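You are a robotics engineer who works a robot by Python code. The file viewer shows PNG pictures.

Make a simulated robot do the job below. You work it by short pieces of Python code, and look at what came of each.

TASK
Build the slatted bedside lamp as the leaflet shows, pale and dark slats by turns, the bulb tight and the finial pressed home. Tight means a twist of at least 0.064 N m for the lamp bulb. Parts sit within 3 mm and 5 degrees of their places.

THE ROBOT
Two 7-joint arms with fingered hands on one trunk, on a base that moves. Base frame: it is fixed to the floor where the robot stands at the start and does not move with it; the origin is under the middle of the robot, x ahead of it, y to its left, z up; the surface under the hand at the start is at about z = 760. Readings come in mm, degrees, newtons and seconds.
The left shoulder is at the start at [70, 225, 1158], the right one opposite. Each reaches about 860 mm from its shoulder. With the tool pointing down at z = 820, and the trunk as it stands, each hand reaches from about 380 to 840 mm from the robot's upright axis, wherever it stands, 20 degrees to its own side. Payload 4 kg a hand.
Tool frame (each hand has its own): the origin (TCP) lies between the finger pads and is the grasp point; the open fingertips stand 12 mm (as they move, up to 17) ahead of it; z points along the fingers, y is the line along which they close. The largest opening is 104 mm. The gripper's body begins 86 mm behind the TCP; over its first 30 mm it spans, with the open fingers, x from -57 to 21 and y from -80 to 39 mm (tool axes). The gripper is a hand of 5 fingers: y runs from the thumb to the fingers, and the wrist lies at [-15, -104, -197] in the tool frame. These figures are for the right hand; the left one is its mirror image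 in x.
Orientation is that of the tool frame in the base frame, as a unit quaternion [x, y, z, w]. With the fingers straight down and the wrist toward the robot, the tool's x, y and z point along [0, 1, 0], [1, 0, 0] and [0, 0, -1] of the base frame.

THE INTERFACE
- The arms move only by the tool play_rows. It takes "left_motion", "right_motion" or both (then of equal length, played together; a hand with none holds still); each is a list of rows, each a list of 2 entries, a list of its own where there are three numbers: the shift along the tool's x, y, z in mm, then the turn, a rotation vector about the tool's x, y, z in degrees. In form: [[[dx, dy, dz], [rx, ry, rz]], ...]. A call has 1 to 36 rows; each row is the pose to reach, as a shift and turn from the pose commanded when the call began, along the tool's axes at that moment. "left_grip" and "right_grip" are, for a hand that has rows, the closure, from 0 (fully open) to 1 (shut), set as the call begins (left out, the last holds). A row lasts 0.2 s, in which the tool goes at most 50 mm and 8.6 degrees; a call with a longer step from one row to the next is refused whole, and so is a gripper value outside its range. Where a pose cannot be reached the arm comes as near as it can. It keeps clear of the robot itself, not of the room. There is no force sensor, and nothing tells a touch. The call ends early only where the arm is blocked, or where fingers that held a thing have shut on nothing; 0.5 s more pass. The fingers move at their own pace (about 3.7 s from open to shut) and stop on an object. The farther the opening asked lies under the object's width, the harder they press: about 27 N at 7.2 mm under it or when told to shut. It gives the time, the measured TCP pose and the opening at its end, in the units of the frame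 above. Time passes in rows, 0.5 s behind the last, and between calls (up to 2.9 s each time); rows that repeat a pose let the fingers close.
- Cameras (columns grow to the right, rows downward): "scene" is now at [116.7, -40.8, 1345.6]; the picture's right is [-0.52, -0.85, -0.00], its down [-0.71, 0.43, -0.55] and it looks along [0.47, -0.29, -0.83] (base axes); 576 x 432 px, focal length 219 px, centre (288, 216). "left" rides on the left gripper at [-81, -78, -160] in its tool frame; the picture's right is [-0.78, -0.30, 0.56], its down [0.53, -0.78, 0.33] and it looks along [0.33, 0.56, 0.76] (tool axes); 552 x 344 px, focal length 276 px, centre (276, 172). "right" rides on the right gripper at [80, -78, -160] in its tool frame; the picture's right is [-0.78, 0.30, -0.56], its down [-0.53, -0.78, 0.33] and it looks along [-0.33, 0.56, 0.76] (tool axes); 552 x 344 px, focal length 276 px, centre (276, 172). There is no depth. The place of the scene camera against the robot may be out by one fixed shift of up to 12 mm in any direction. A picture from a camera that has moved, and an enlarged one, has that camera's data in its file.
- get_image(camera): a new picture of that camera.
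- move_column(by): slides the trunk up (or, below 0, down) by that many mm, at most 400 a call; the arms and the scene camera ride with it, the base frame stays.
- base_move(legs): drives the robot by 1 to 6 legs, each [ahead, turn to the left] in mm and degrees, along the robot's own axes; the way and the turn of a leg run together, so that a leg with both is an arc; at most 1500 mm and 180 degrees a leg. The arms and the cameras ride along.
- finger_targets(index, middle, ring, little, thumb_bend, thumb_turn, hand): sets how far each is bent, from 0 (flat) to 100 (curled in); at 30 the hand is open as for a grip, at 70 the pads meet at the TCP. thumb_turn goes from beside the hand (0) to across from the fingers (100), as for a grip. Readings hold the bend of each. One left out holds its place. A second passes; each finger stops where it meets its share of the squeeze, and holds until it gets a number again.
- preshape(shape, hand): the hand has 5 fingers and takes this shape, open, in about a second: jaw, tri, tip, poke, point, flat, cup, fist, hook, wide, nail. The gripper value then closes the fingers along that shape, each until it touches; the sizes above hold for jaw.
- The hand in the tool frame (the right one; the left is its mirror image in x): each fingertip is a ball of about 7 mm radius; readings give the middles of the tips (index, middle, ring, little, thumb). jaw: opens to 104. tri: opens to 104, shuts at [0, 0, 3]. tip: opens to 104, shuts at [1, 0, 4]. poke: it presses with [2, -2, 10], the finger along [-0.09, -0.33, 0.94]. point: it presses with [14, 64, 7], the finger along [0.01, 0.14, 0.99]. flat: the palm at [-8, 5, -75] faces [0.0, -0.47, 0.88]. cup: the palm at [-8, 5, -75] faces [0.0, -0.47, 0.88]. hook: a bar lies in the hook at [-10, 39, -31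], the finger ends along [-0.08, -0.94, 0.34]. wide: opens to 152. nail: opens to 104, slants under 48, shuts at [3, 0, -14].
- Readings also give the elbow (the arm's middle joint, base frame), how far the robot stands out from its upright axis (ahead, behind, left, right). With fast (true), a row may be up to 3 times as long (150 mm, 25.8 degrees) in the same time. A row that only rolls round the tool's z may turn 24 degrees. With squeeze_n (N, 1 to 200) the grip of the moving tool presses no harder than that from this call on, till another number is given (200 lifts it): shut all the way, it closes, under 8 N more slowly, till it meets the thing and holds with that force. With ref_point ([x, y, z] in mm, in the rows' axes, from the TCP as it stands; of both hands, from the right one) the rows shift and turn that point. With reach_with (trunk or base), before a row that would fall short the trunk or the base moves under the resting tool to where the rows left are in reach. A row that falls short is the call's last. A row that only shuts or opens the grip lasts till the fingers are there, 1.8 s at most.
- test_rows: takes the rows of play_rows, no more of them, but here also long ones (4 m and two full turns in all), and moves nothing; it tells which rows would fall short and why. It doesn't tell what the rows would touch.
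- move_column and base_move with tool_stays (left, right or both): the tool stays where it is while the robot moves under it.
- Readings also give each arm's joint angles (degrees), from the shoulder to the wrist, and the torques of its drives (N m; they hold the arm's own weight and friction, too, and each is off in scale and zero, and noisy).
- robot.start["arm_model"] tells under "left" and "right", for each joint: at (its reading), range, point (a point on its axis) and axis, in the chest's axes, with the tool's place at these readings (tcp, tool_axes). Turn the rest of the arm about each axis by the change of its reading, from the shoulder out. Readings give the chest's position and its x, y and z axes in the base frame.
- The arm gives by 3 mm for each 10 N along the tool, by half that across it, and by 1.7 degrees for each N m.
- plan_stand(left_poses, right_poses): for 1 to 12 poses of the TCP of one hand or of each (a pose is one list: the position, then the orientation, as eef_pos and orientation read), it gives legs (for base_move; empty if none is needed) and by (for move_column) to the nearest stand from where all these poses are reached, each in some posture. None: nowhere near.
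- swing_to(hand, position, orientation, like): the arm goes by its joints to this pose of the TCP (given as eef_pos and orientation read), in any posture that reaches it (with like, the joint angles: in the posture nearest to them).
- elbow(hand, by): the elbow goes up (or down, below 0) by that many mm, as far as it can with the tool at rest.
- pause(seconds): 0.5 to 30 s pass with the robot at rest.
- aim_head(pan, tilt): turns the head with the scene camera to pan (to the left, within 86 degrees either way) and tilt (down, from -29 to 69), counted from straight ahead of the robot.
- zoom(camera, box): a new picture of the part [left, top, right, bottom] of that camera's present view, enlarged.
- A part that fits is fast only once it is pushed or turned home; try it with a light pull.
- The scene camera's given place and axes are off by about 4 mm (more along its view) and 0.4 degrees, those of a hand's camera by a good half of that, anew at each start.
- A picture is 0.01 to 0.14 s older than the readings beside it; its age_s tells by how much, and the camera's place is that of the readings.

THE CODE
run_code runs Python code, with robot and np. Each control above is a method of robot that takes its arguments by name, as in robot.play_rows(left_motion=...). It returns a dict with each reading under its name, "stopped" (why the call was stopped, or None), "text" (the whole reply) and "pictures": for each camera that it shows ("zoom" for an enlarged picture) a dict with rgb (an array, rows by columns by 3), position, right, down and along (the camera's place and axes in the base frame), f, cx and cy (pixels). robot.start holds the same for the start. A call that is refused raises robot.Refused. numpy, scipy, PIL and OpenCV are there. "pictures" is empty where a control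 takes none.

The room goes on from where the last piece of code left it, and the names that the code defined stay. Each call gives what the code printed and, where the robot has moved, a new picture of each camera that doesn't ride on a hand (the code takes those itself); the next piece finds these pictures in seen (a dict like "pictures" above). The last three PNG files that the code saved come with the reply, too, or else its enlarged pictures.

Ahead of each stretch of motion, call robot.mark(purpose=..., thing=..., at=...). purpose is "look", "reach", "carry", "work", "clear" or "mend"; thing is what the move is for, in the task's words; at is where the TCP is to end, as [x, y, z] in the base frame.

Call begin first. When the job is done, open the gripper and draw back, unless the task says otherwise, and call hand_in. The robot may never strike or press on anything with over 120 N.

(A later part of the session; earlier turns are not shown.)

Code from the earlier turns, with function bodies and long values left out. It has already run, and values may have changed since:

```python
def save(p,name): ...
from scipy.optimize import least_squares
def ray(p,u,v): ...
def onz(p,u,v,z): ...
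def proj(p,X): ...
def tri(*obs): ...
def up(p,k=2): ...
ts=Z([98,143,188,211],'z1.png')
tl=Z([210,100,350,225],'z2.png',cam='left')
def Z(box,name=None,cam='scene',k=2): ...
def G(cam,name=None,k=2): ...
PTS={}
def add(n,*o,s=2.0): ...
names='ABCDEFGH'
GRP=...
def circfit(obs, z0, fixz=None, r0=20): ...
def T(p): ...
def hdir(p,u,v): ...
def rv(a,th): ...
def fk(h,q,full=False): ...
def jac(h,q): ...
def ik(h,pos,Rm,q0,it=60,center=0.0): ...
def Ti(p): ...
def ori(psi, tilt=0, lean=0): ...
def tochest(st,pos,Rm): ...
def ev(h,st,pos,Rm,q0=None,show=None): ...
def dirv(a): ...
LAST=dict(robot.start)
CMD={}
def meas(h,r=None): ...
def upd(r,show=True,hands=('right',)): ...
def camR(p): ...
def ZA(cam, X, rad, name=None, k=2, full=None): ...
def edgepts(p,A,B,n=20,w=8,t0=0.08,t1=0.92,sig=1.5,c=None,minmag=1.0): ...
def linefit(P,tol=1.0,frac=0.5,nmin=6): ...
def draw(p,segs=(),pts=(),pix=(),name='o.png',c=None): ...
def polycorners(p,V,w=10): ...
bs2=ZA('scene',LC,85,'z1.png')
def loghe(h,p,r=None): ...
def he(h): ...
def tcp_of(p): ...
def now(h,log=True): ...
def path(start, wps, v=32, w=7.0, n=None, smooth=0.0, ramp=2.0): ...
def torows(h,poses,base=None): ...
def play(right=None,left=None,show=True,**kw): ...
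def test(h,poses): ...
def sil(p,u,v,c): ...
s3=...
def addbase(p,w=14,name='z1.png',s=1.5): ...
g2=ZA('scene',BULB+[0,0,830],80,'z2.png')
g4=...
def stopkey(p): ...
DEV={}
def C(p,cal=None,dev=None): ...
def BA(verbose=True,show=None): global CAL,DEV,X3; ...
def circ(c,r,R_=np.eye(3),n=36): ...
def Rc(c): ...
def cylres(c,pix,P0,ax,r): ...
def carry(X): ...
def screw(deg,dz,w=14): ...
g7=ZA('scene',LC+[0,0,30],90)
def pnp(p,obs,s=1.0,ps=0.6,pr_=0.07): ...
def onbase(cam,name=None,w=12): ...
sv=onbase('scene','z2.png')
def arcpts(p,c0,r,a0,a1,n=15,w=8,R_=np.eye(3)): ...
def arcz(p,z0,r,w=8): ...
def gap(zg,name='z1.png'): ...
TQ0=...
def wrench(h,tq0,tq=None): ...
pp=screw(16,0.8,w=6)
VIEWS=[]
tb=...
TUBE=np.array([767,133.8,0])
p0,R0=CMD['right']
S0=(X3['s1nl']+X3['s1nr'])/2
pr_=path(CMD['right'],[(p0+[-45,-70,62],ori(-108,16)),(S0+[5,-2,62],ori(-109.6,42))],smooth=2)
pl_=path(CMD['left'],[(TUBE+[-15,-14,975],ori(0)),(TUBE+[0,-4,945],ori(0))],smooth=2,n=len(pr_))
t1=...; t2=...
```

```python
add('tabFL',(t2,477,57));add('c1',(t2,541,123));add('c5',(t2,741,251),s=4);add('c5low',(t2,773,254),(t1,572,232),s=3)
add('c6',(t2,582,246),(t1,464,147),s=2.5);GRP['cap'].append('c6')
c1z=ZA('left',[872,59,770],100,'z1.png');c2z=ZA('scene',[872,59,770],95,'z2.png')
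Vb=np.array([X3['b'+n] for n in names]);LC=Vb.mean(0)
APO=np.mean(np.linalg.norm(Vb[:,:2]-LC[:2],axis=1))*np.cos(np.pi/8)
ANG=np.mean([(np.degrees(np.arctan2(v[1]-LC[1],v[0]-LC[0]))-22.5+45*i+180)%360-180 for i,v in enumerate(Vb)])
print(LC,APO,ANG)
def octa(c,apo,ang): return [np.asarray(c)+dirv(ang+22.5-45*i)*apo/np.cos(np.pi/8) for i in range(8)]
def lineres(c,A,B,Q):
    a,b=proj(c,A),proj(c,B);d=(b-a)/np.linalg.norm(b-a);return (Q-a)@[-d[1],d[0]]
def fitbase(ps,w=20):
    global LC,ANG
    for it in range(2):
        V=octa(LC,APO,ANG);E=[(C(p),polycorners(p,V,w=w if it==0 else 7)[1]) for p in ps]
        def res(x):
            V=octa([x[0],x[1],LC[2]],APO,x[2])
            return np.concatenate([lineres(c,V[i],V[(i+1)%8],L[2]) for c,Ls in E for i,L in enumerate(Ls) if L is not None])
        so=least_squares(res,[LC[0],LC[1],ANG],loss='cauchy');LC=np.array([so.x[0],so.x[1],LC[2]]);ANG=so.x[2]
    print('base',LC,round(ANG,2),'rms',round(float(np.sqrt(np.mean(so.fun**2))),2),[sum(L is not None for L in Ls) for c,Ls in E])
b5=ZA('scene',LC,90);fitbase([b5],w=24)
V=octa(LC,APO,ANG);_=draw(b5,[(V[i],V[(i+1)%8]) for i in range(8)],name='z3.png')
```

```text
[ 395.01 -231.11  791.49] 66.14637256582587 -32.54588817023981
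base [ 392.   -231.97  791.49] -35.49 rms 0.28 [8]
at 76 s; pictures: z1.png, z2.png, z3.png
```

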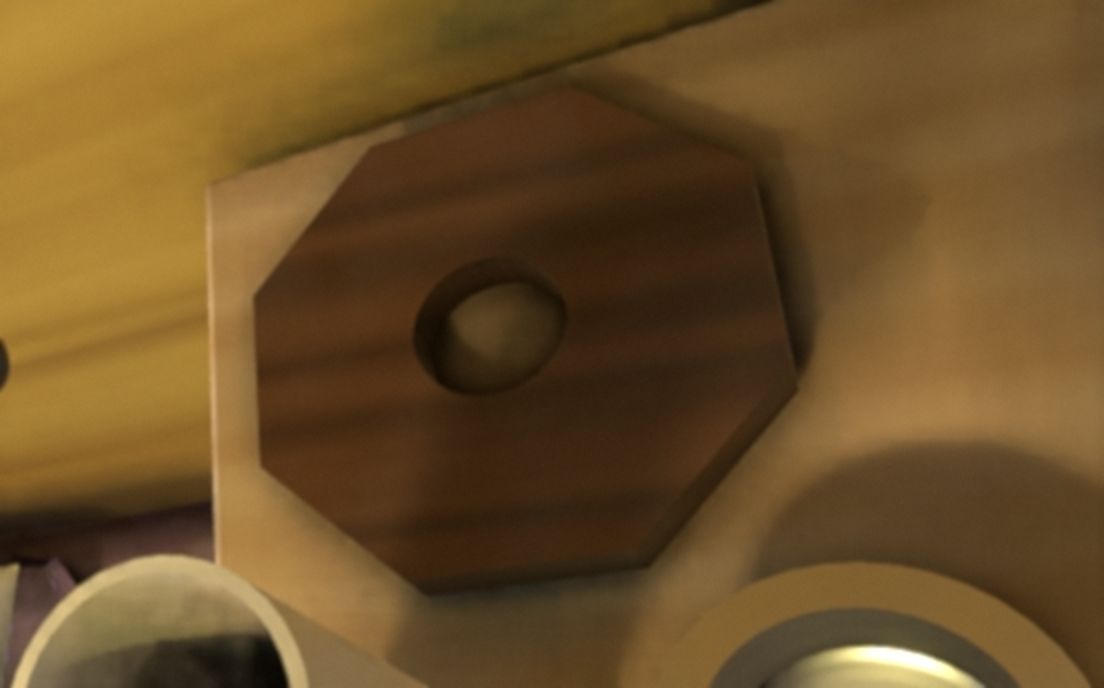

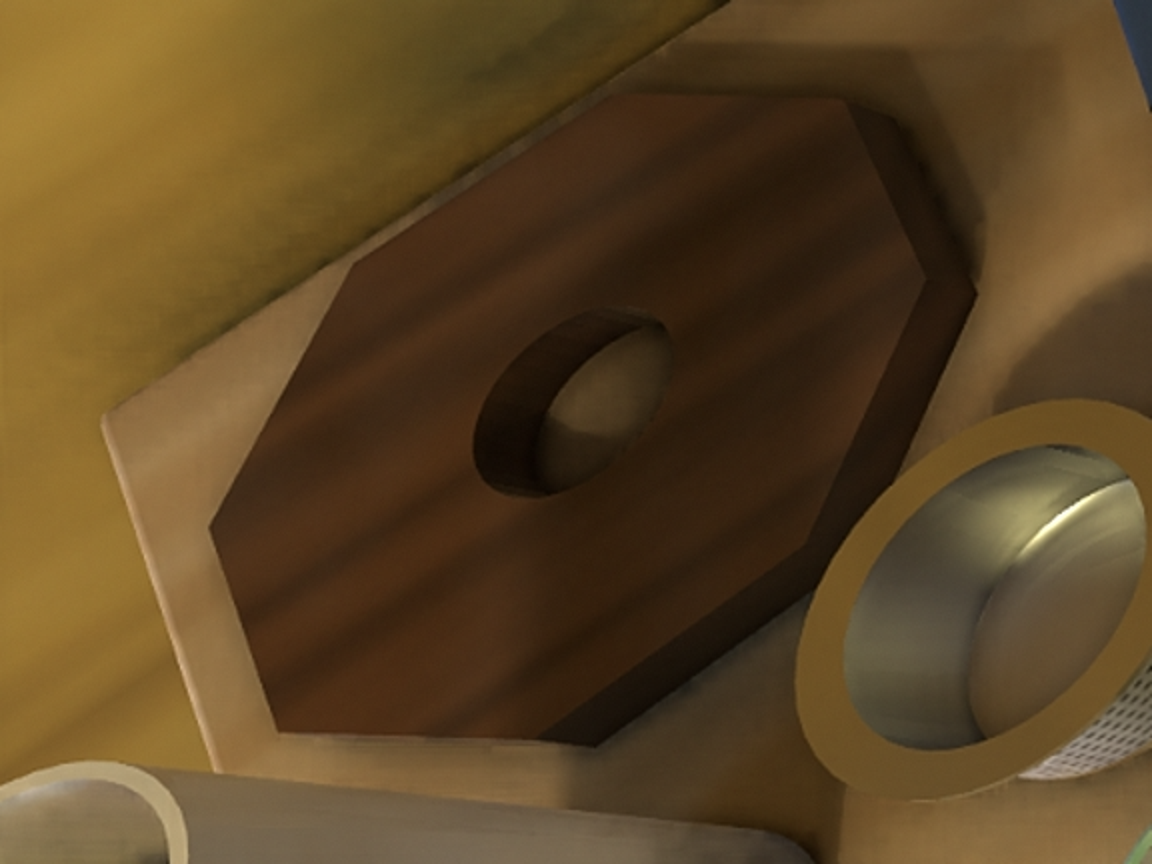

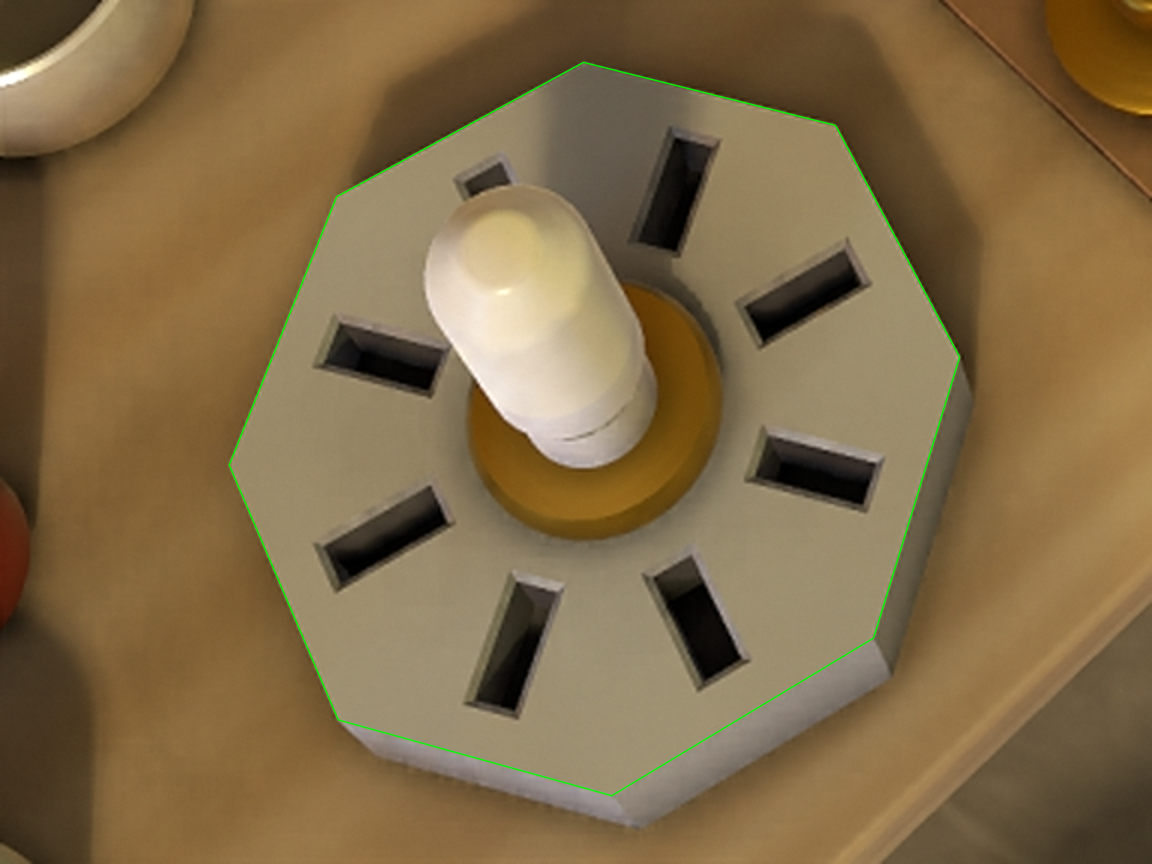

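```python
SCN={k:np.array(bs2[k]) for k in ('position','right','down','along')}
def fixscene(p):
    if p['cam']=='scene' and np.linalg.norm(p['position']-SCN['position'])<4.5:
        p.setdefault('raw',p['position']);p.update(SCN);p.pop('_A',None)
    return p
for p in (bs2,s3,t2,c2z,b5,g2,g4,g7,sv): fixscene(p);print(p['raw'],end=' ')
def Z(box,name=None,cam='scene',k=2):
    r=robot.zoom(camera=cam,box=list(map(int,box))); p=up(r['pictures']['zoom'],k); p['cam']=cam;p['box']=list(map(int,box))
    if name: save(p,name)
    return fixscene(p)
def G(cam,name=None,k=2):
    r=robot.get_image(camera=cam); p=up(r['pictures'][cam],k); p['cam']=cam
    if name: save(p,name)
    return fixscene(p)
add('tabFL',(c1z,208,186),(c2z,102,417),s=2.5)
add('c1',(c1z,254,297),(c2z,209,527));add('c6',(c1z,262,465),(c2z,278,733));add('c7',(c1z,370,147),(c2z,354,264));GRP['cap']+=['c7','c8']
add('c8',(c1z,572,84),(c2z,613,96),s=3);add('c3',(c1z,794,372),(c2z,924,278),s=3);add('c4',(c1z,646,542),(c2z,808,543),s=4);add('c4low',(c1z,650,566),s=3)
add('c2',(c1z,751,160),(c2z,845,100),s=3);add('c5low',(c1z,428,594),(c2z,596,748),s=3)
PTS['c8'],PTS['c2'],PTS['c3'],PTS['c4']
for n in ('c1','c2','c3','c4','c5'): print(n,proj(C(c1z),X3[n]),proj(C(c2z),X3[n]))
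```

```text
[ 161.5 -100.  1585.6] [ 162.2  -99.8 1585.6] [ 161.4  -99.6 1585.9] [ 161.4  -99.6 1585.9] [ 161.4  -99.6 1585.9] [ 161.6  -99.8 1585.6] [ 161.9  -99.7 1586.1] [ 161.6  -99.7 1585.3] [ 162.2  -99.5 1585.4] c1 [246.93 292.66] [202.96 529.64]
c2 [560.89  82.83] [609.51  94.39]
c3 [742.15 160.61] [837.99 100.63]
c4 [784.95 361.95] [923.17 279.73]
c5 [401.4  577.51] [531.09 739.46]
at 76 s; pictures: none, as the robot has not moved
```

```python
for n in ('c2','c3','c4','c4low'): PTS[n]=[o for o in PTS[n] if o[0] is not c1z and o[0] is not c2z]
del PTS['c8']
add('c2',(c1z,572,84),(c2z,613,96),s=3);add('c3',(c1z,751,160),(c2z,845,100),s=3);add('c4',(c1z,794,372),(c2z,924,278),s=4);add('c8',(c1z,646,542),(c2z,808,543),s=4);add('c4low',(c2z,976,293),s=3)
BA(verbose=False,show=['sock','fin','s1nl','trayNL','bDlow']+GRP['cap'])
LC[2]=np.mean([X3['b'+n][2] for n in names]);fitbase([b5],w=10)
ZT=np.mean([X3[n][2] for n in GRP['table']]);print('table',ZT)
top=[(t1,[(291,330),(403,205),(498,315),(385,443),(322,245),(467,392),(318,407)]),(t2,[(475,264),(528,320),(370,308),(500,403)]),(ts,[(82,285),(275,159),(360,210),(170,340),(300,299),(150,193)])]
tb=circfit(top,912);print(tb)
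print(circfit(top[:1],912,fixz=tb[0][3]),circfit([(t1,[(301,328),(483,315),(382,425)])],912,fixz=tb[0][3]))
print(circfit([(t1,[(590,467),(664,388),(643,440),(650,345)]),(t2,[(790,494),(914,355),(875,443)])],756,fixz=ZT))
```

```text
cost 38.87677527022892
scene [-3.27  0.89  8.05 -0.44 -0.12  0.21] [1.33 1.4  1.55 0.1  0.11 0.1 ]
right [-0.67 -0.19 -0.62  0.09  0.    0.02] [0.84 0.61 1.03 0.08 0.08 0.09]
left [-0.5   1.33 -0.31 -0.24  0.07 -0.01] [1.25 1.33 1.22 0.16 0.14 0.15]
sock [ 394.97 -231.14  819.77] [0.3  0.31 1.45]
fin [ 330.07 -358.73  793.08] [0.42 0.42 1.68]
s1nl [ 274.61 -380.93  781.07] [0.58 0.53 1.61]
trayNL [ 283.79 -310.72  761.3 ] [0.42 0.43 1.65]
bDlow [ 336.33 -272.49  758.75] [0.38 0.52 1.6 ]
c1 [919.79 108.09 776.29] [1.81 1.23 1.76]
c2 [918.69   7.05 776.32] [1.79 1.13 1.76]
c3 [869.04 -13.41 776.22] [1.62 1.02 1.75]
c4 [818.36   7.83 776.27] [1.55 1.   1.75]
c5 [818.25 107.93 776.28] [1.92 1.27 1.77]
c6 [869.89 129.17 776.28] [1.67 1.21 1.77]
c7 [940.38  57.64 776.25] [1.83 1.19 1.77]
c8 [798.27  56.98 776.28] [1.58 1.16 1.77]
base [ 391.74 -231.81  791.58] -35.48 rms 0.62 [8]
table 758.5728717866222
(array([766.19, 132.93,  28.46, 910.61]), np.float64(1.4832087719159723))
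(array([766.32, 133.4 ,  28.24, 912.  ]), np.float64(0.9486121605170865)) (array([766.4 , 133.35,  25.07, 912.  ]), np.float64(1.025546367827701e-07))
(array([766.92, 132.82,  28.61, 756.  ]), np.float64(0.7107609393091643))
at 76 s; pictures: none, as the robot has not moved
```

```python
CMD['left']=(now('left')[0],CMD['left'][1])
TUBE=np.array([766.4,133.2,0]);tgt=TUBE+[-0.5,-2.6,889]
robot.mark(purpose='reach',thing='lamp tube',at=tgt.round(1).tolist())
play(left=path(CMD['left'],[(tgt,ori(0))],n=5),left_grip=0.3,squeeze_n=12)
play(left=[CMD['left']],left_grip=1.0,squeeze_n=12)
print(LAST['left_bend'],LAST['left_fingertips'])
LBOX=(170,110,420,320)
t3=Z(LBOX,'z1.png',cam='left');t4=ZA('scene',TUBE+[0,0,860],110,'z2.png');t3c=ZA('left',[872,59,770],100)
```

```text
t=77.4 left at [767.75 128.2  890.37] err [ 1.85 -2.4   1.37] [0.22 0.1  0.19] w=74.0
   q=[29.1, 66.4, -66.9, 85.9, 20.9, -43.6, 88.2] tq=[8.04, 16.31, 3.08, 3.49, -0.91, 0.15, 0.1] elbowT=[ 336.  514. 1275.] chestz=1398.6
t=79.2 left at [765.98 129.07 891.07] err [ 0.08 -1.53  2.07] [0.19 0.06 0.26] w=46.6
   q=[29.0, 66.4, -66.8, 86.1, 20.7, -43.7, 88.4] tq=[8.59, 15.48, 3.13, 3.16, -0.87, 0.35, 0.07] elbowT=[ 336.  515. 1272.] chestz=1398.6
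[52.0, 52.0, 57.0, 58.0, 52.0, 100.0] [[-5.8, 30.1, 3.9], [11.7, 30.8, 3.5], [27.1, 23.6, -0.1], [42.0, 26.4, -11.8], [-1.9, -34.3, 3.1]]
at 79 s; pictures: scene, z1.png, z2.png
```

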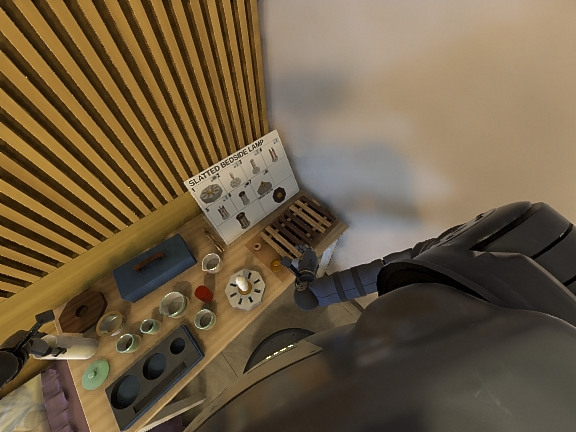

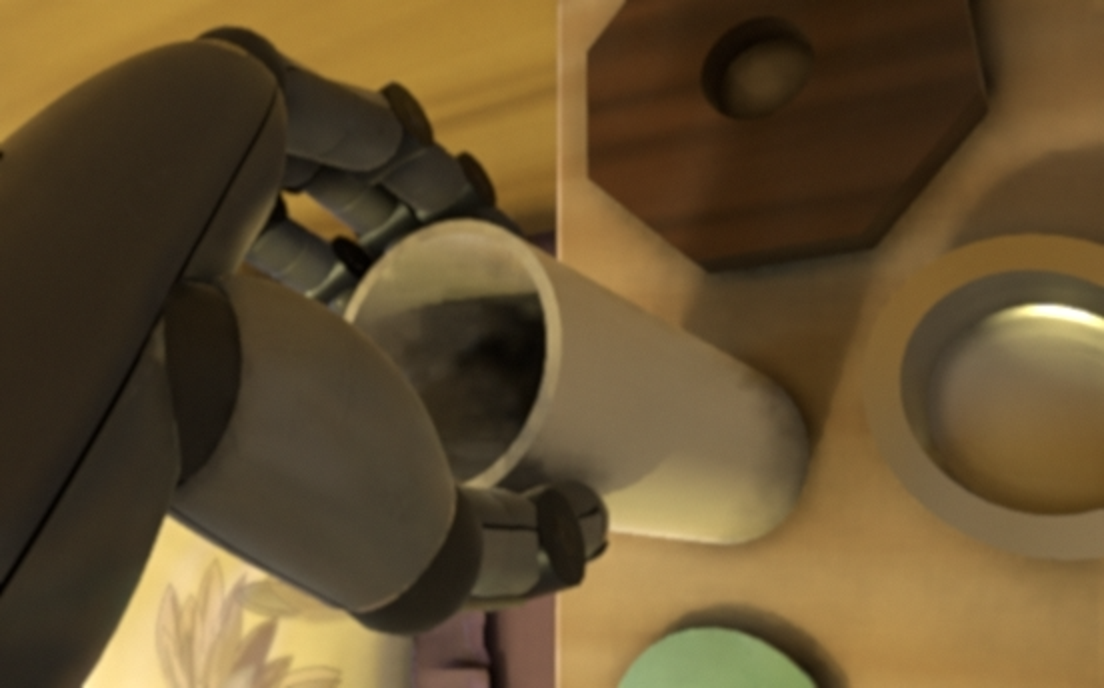

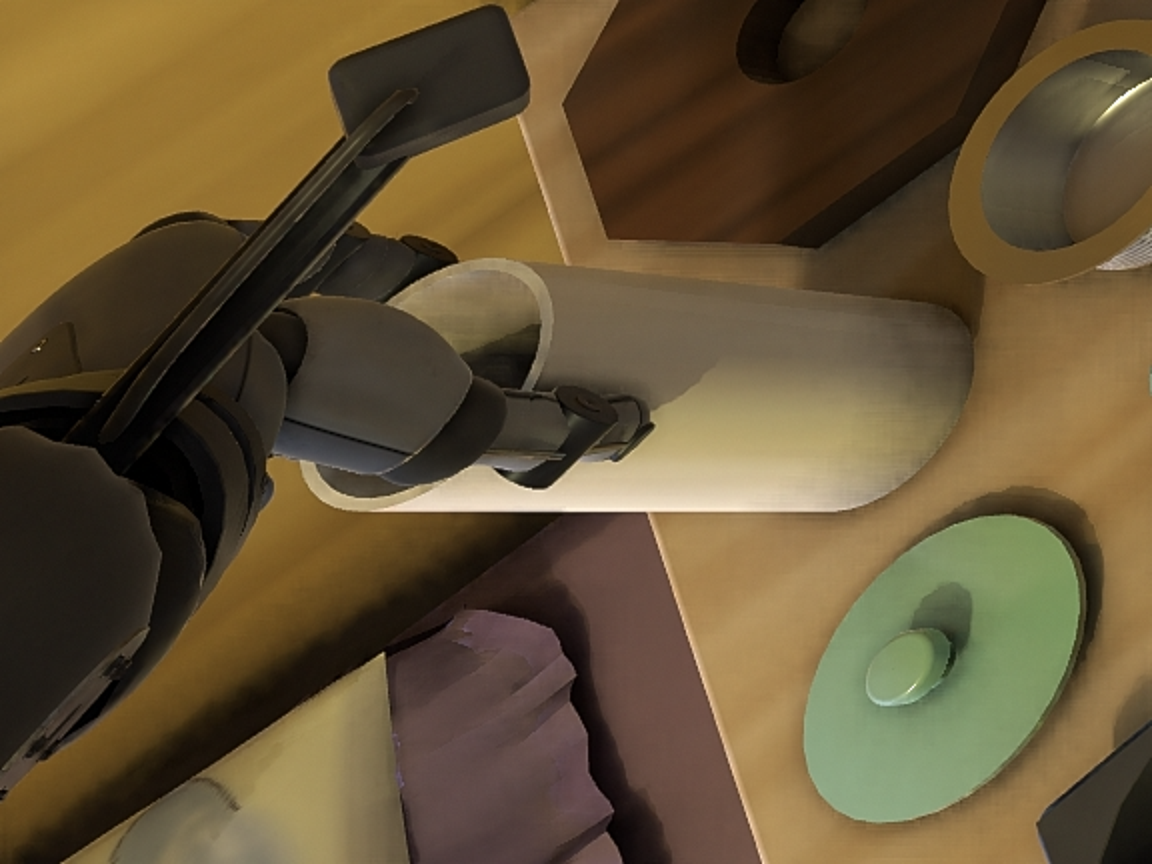

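```python
CMD['left']=(CMD['left'][0]+[0.9,-2.2,1.8],CMD['left'][1])
CMD['right']=(CMD['right'][0]+[0,-0.9,0.4],CMD['right'][1])
p0,R0=CMD['left'];TOFF=R0.T@(TUBE+[0,0,p0[2]]-p0);HT=p0[2]-ZT;print(TOFF,HT)
R1=ori(-115);tgt=np.array([LC[0],LC[1],904+HT])-R1@TOFF
pp=path(CMD['left'],[(p0+[0,0,70],R0),(p0+[-25,-25,135],ori(-12)),(tgt+[15,15,6],ori(-109)),(tgt,R1)],smooth=2,v=38)
test('left',pp+[(tgt-[0,0,114],R1)])
if test('left',pp):
    robot.mark(purpose='carry',thing='lamp tube',at=(tgt-[0,0,112]).round(1).tolist())
    play(left=pp)
    t5=Z(LBOX,'z1.png',cam='left');t6=ZA('scene',LC+[0,0,110],110,'z2.png');t7=ZA('left',LC,90,'z3.png')
```

```text
[ 4.8 -0.4  0. ] 132.2271282133778
22 rows: every row is in reach
21 rows: every row is in reach
t=84.0 left at [ 387.81 -230.04 1035.37] err [ 0.59  0.11 -0.85] [-0.11  0.18 -0.01] w=45.5
   q=[56.0, 33.6, -84.0, 116.5, 58.2, -53.5, 1.4] tq=[11.48, 1.63, 3.83, 5.47, -0.27, 1.56, 0.05] elbowT=[ 463.  354. 1238.] chestz=1397.2
at 84 s; pictures: scene, z1.png, z2.png, z3.png
```

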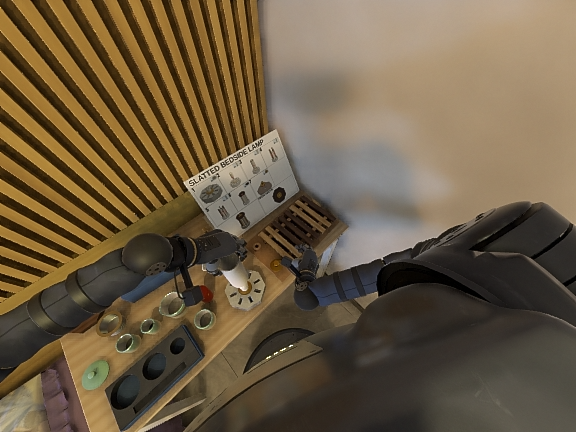

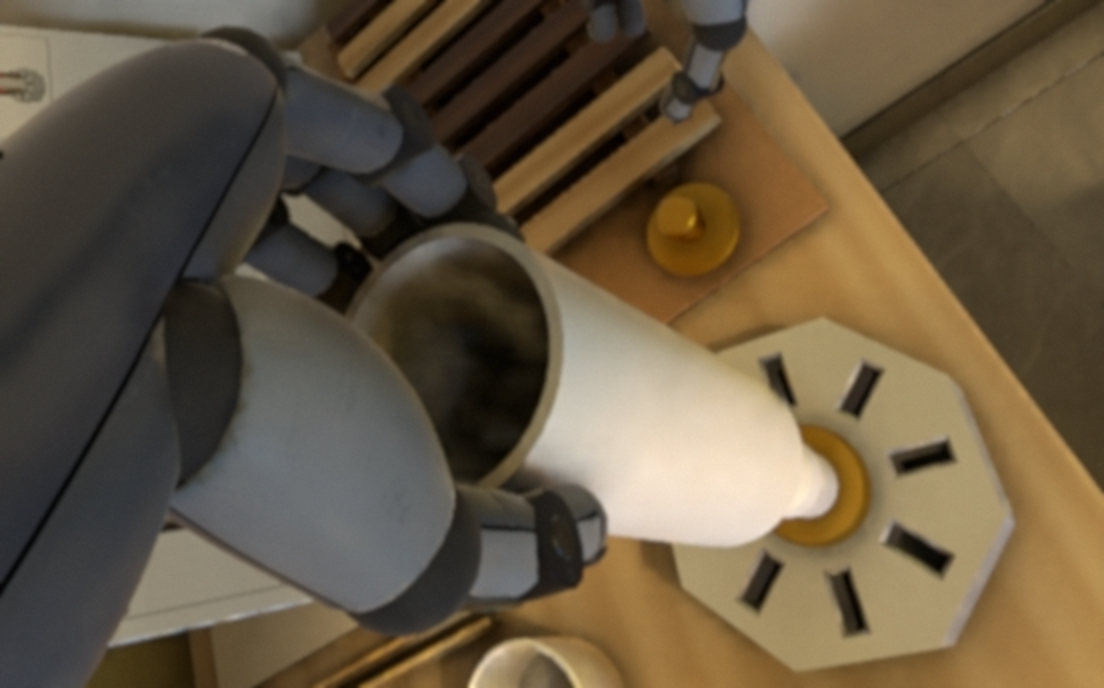

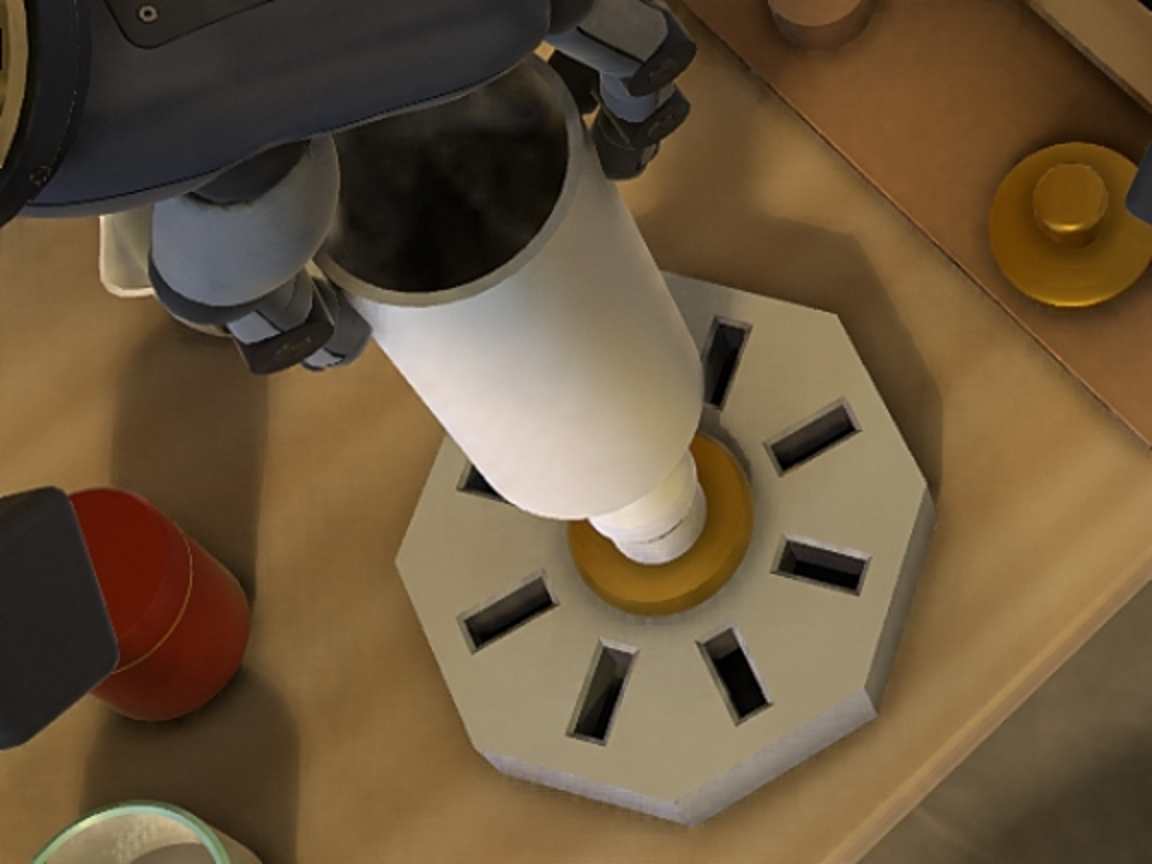

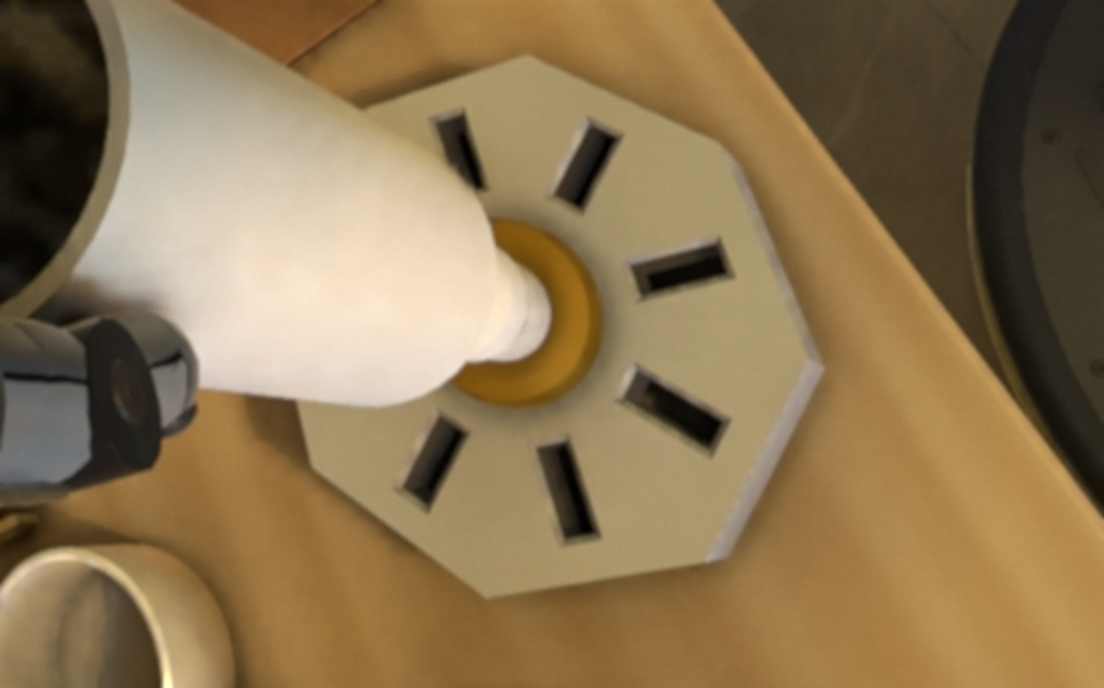

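```python
def baseedges(p):
    c=C(p);V=octa(LC,APO,ANG);E=[];dz=np.array([0,0,LC[2]-ZT])
    for i in range(8):
        A,B=V[i],V[(i+1)%8];m_=(A+B)/2;nrm=(m_-LC)/APO
        if (c['position']-m_)@nrm>0:
            wpx=abs(lineres(c,A,B,proj(c,m_-dz)))
            if wpx<26: continue
        E.append((A,B))
    return E
def onbase(cam,name=None,w=12,p=None):
    p=p or ZA(cam,LC,85);k=stopkey(p);DEV.pop(k,None)
    E=baseedges(p);Ls=[linefit(edgepts(p,A,B,w=w),nmin=8) for A,B in E]
    def res(x):
        c=C(p,dev={k:x})
        return np.concatenate([lineres(c,A,B,L[2])/1.5 for (A,B),L in zip(E,Ls) if L is not None]+[x[:3]/0.8,x[3:]/0.08])
    so=least_squares(res,np.zeros(6),loss='soft_l1');so=least_squares(res,so.x,loss='cauchy',f_scale=1.5);DEV[k]=so.x
    print(cam,'edges',sum(L is not None for L in Ls),'dev',so.x,'rms px',round(1.5*float(np.sqrt(np.mean(so.fun[:-6]**2))),2),'cam',C(p)['position'])
    if name: draw(p,E,pix=[q for L in Ls if L for q in L[2]],name=name)
    return p
onbase('left',p=t7)
def frame_z(ax):
    z=ax/np.linalg.norm(ax);x=np.cross([0,1,0],z);x/=np.linalg.norm(x);return np.stack([x,np.cross(z,x),z],1)
def fittube(pics,x0,r=28.3,H=152.4,w=12):
    x=np.array(list(x0)+[r],float)
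    for it in range(2):
        B=x[:3];ax=np.array([x[3],x[4],H]);ax/=np.linalg.norm(ax);O=[]
        for p in pics:
            c=C(p);d=c['position']-B;d-=ax*(d@ax);D=np.linalg.norm(d);d/=D;e=np.cross(ax,d);az=np.degrees(np.arctan2(d[1],d[0]));S_=[]
            for sg in (1,-1):
                o=r*(d*r/D+sg*e*np.sqrt(1-(r/D)**2));L=linefit(edgepts(p,B+o,B+o+ax*H,t0=.03,t1=.7,w=w,n=24),frac=.3)
                if L is not None: S_+=list(L[2])
            O.append((c,S_,arcpts(p,B,r,az-75,az+75,n=25,w=w,R_=frame_z(ax))))
        def res(x):
            B=x[:3];ax=np.array([x[3],x[4],H]);ax/=np.linalg.norm(ax);out=[]
            for c,S_,A_ in O:
                out+=cylres(c,S_,B,ax,x[5])
                for u,v in A_:
                    o,d=ray(c,u,v);P=o+d*((B-o)@ax)/(d@ax);out.append(np.linalg.norm(P-B)-x[5])
            return np.array(out)
        so=least_squares(res,x,loss='soft_l1',f_scale=.15);x=so.x;w=7
    print('tube bottom',x[:3],'top offset',x[3:5],'r',x[5],'med',np.median(np.abs(so.fun)),len(so.fun));return x,O
x,O=fittube([t6,t7],[LC[0],LC[1],903.5,0,0])
ax=np.array([x[3],x[4],152.4])
for p,o,n in zip((t6,t7),O,('z1.png','z2.png')): draw(p,circ(x[:3],x[5],frame_z(ax))+circ(x[:3]+ax,x[5],frame_z(ax))+baseedges(p)+circ(LC,24.8),pix=list(o[1])+list(o[2]),name=n)
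print(LC)
```

```text
left edges 4 dev [ 1.66 -0.17  1.33  0.    0.02 -0.03] rms px 0.2 cam [ 348.33 -124.42 1192.99]
tube bottom [ 392.09 -231.5   900.29] top offset [-0.59  0.9 ] r 28.348231977655065 med 0.04892949256403334 128
[ 391.74 -231.81  791.58]
at 84 s; pictures: z1.png, z2.png
```

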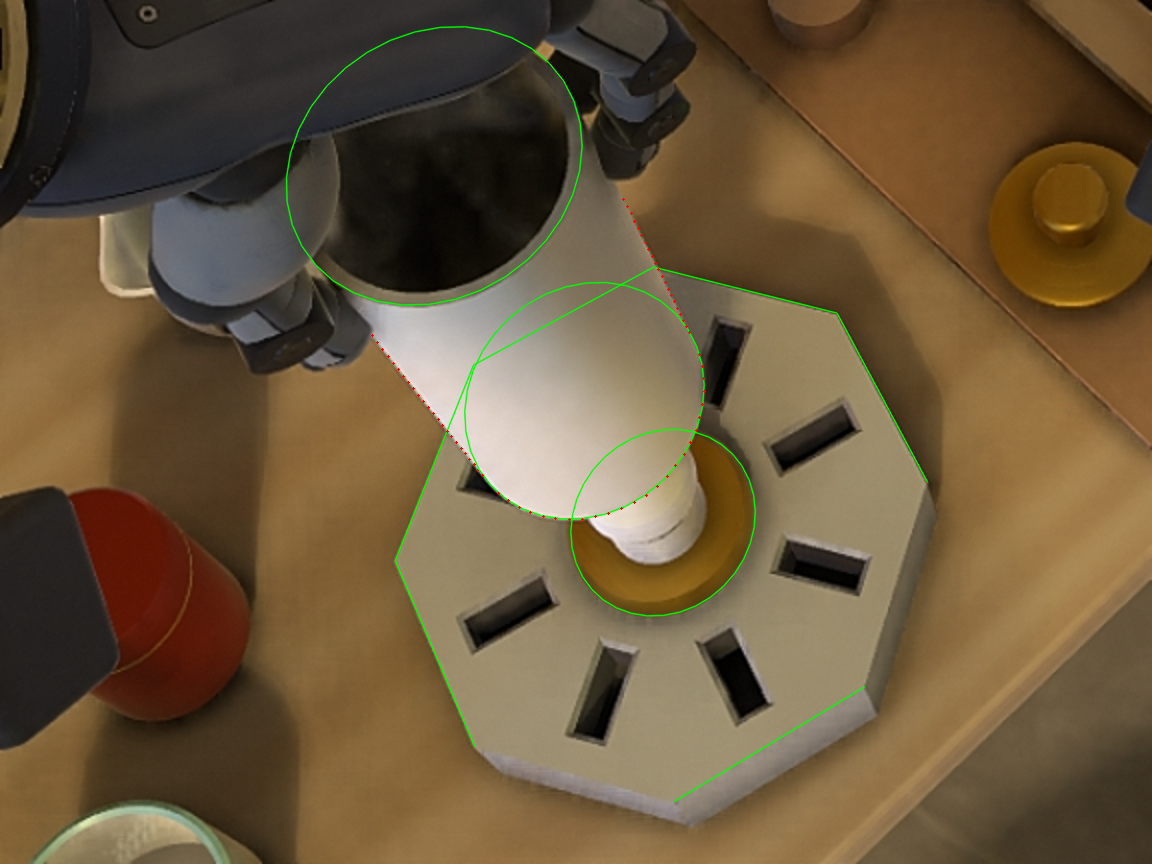

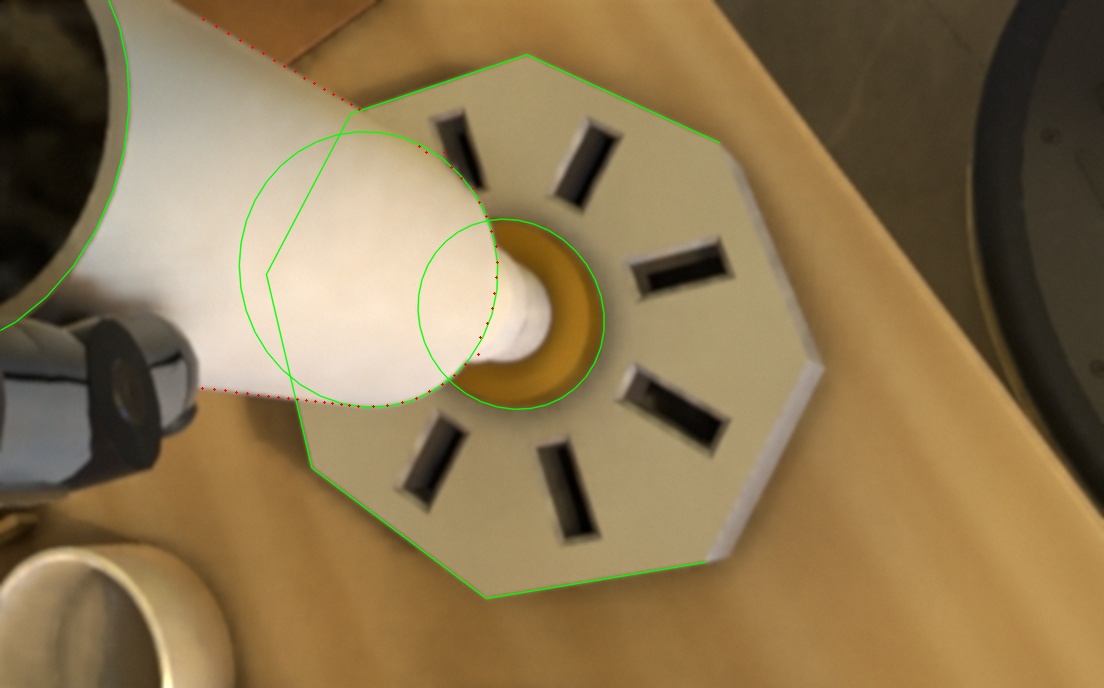

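```python
p0,R0=CMD['left']
pp=path(CMD['left'],[(p0+[-0.3,-0.4,-92],R0),(p0+[-0.1,-0.6,-111],R0,7)],smooth=1)
play(left=pp)
t6=ZA('scene',LC+[0,0,60],100);t7=onbase('left')
x,O=fittube([t6,t7],[LC[0],LC[1],792,0,0])
ax=np.array([x[3],x[4],152.4])
for p,o,n in zip((t6,t7),O,('z1.png','z2.png')): draw(p,circ(LC,x[5])+circ(LC+[0,0,152.4],x[5]),name=n)
```

```text
t=85.9 left at [ 386.73 -232.22  925.13] err [-0.39 -1.48 -0.1 ] [ 0.02  0.   -0.  ] w=45.5
   q=[46.7, 30.5, -88.5, 102.5, 52.6, -42.0, -6.4] tq=[11.01, 1.21, 2.8, 6.65, -0.35, 1.18, 0.12] elbowT=[ 435.  346. 1198.] chestz=1397.3
left edges 4 dev [ 0.9   1.24 -0.29 -0.04  0.02 -0.02] rms px 0.21 cam [ 348.11 -125.85 1083.89]
tube bottom [ 392.88 -231.43  792.21] top offset [-0.6  0.4] r 28.235294167871757 med 0.05598083166737666 131
at 86 s; pictures: scene, z1.png, z2.png
```

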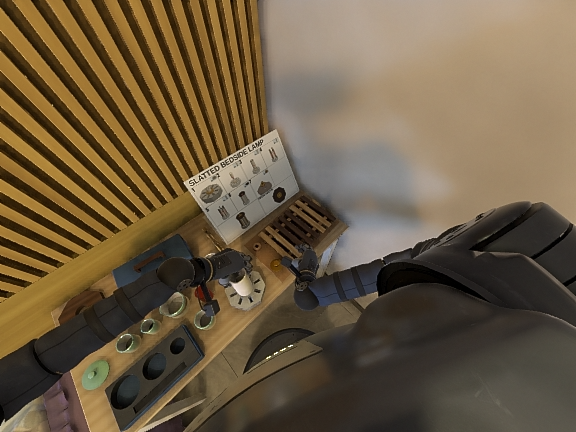

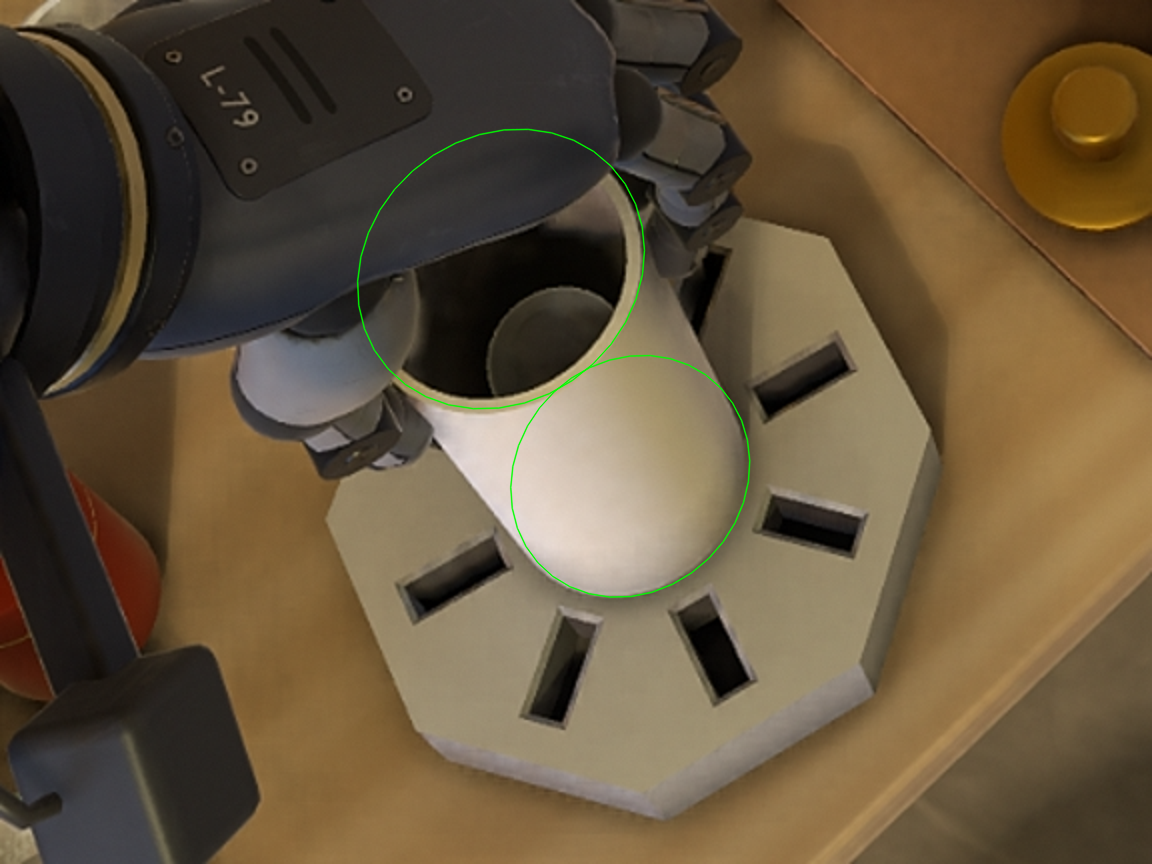

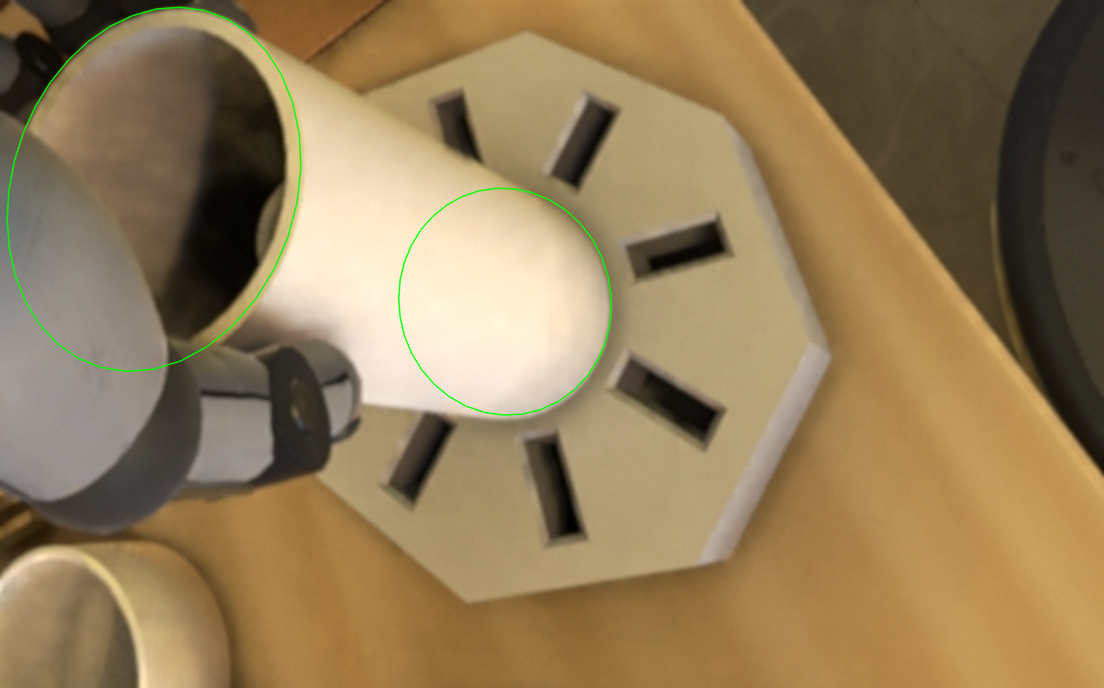

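```python
p0,R0=CMD['left']
Rp=ori(-115,0,-20);print(Rp.T, T(Rp[:,2]))
park=Ti([520,290,965])
robot.mark(purpose='clear',thing='lamp tube',at=park.round().tolist())
pp=[(p0+[0,0,-1.5],R0)]+path((p0+[0,0,-1.5],R0),[(p0+[0,0,55],R0),(p0+Ti([10,50,70]),ori(-115,0,-3)),(park,Rp)],smooth=2)
if test('left',pp):
    play(left=pp,left_grip=0.25)
    pl=G('left','l.png');b5=ZA('scene',LC+[0,0,60],100,'z1.png');l5=ZA('left',LC+[0,0,60],110,'z2.png')
```

```text
[[ 0.91 -0.42  0.  ]
 [-0.4  -0.85  0.34]
 [-0.14 -0.31 -0.94]] [-0.01 -0.34 -0.94]
17 rows: every row is in reach
t=89.8 left at [591.71  63.99 964.79] err [-0.27  0.22 -0.21] [ 0.21 -0.05 -0.28] w=79.7
   q=[28.8, 75.3, -68.6, 86.4, 150.1, -53.6, -116.5] tq=[6.53, 15.9, 2.96, 3.5, 0.43, -0.3, -0.01] elbowT=[ 315.  538. 1313.] chestz=1397.5
at 90 s; pictures: scene, l.png, z1.png, z2.png
```

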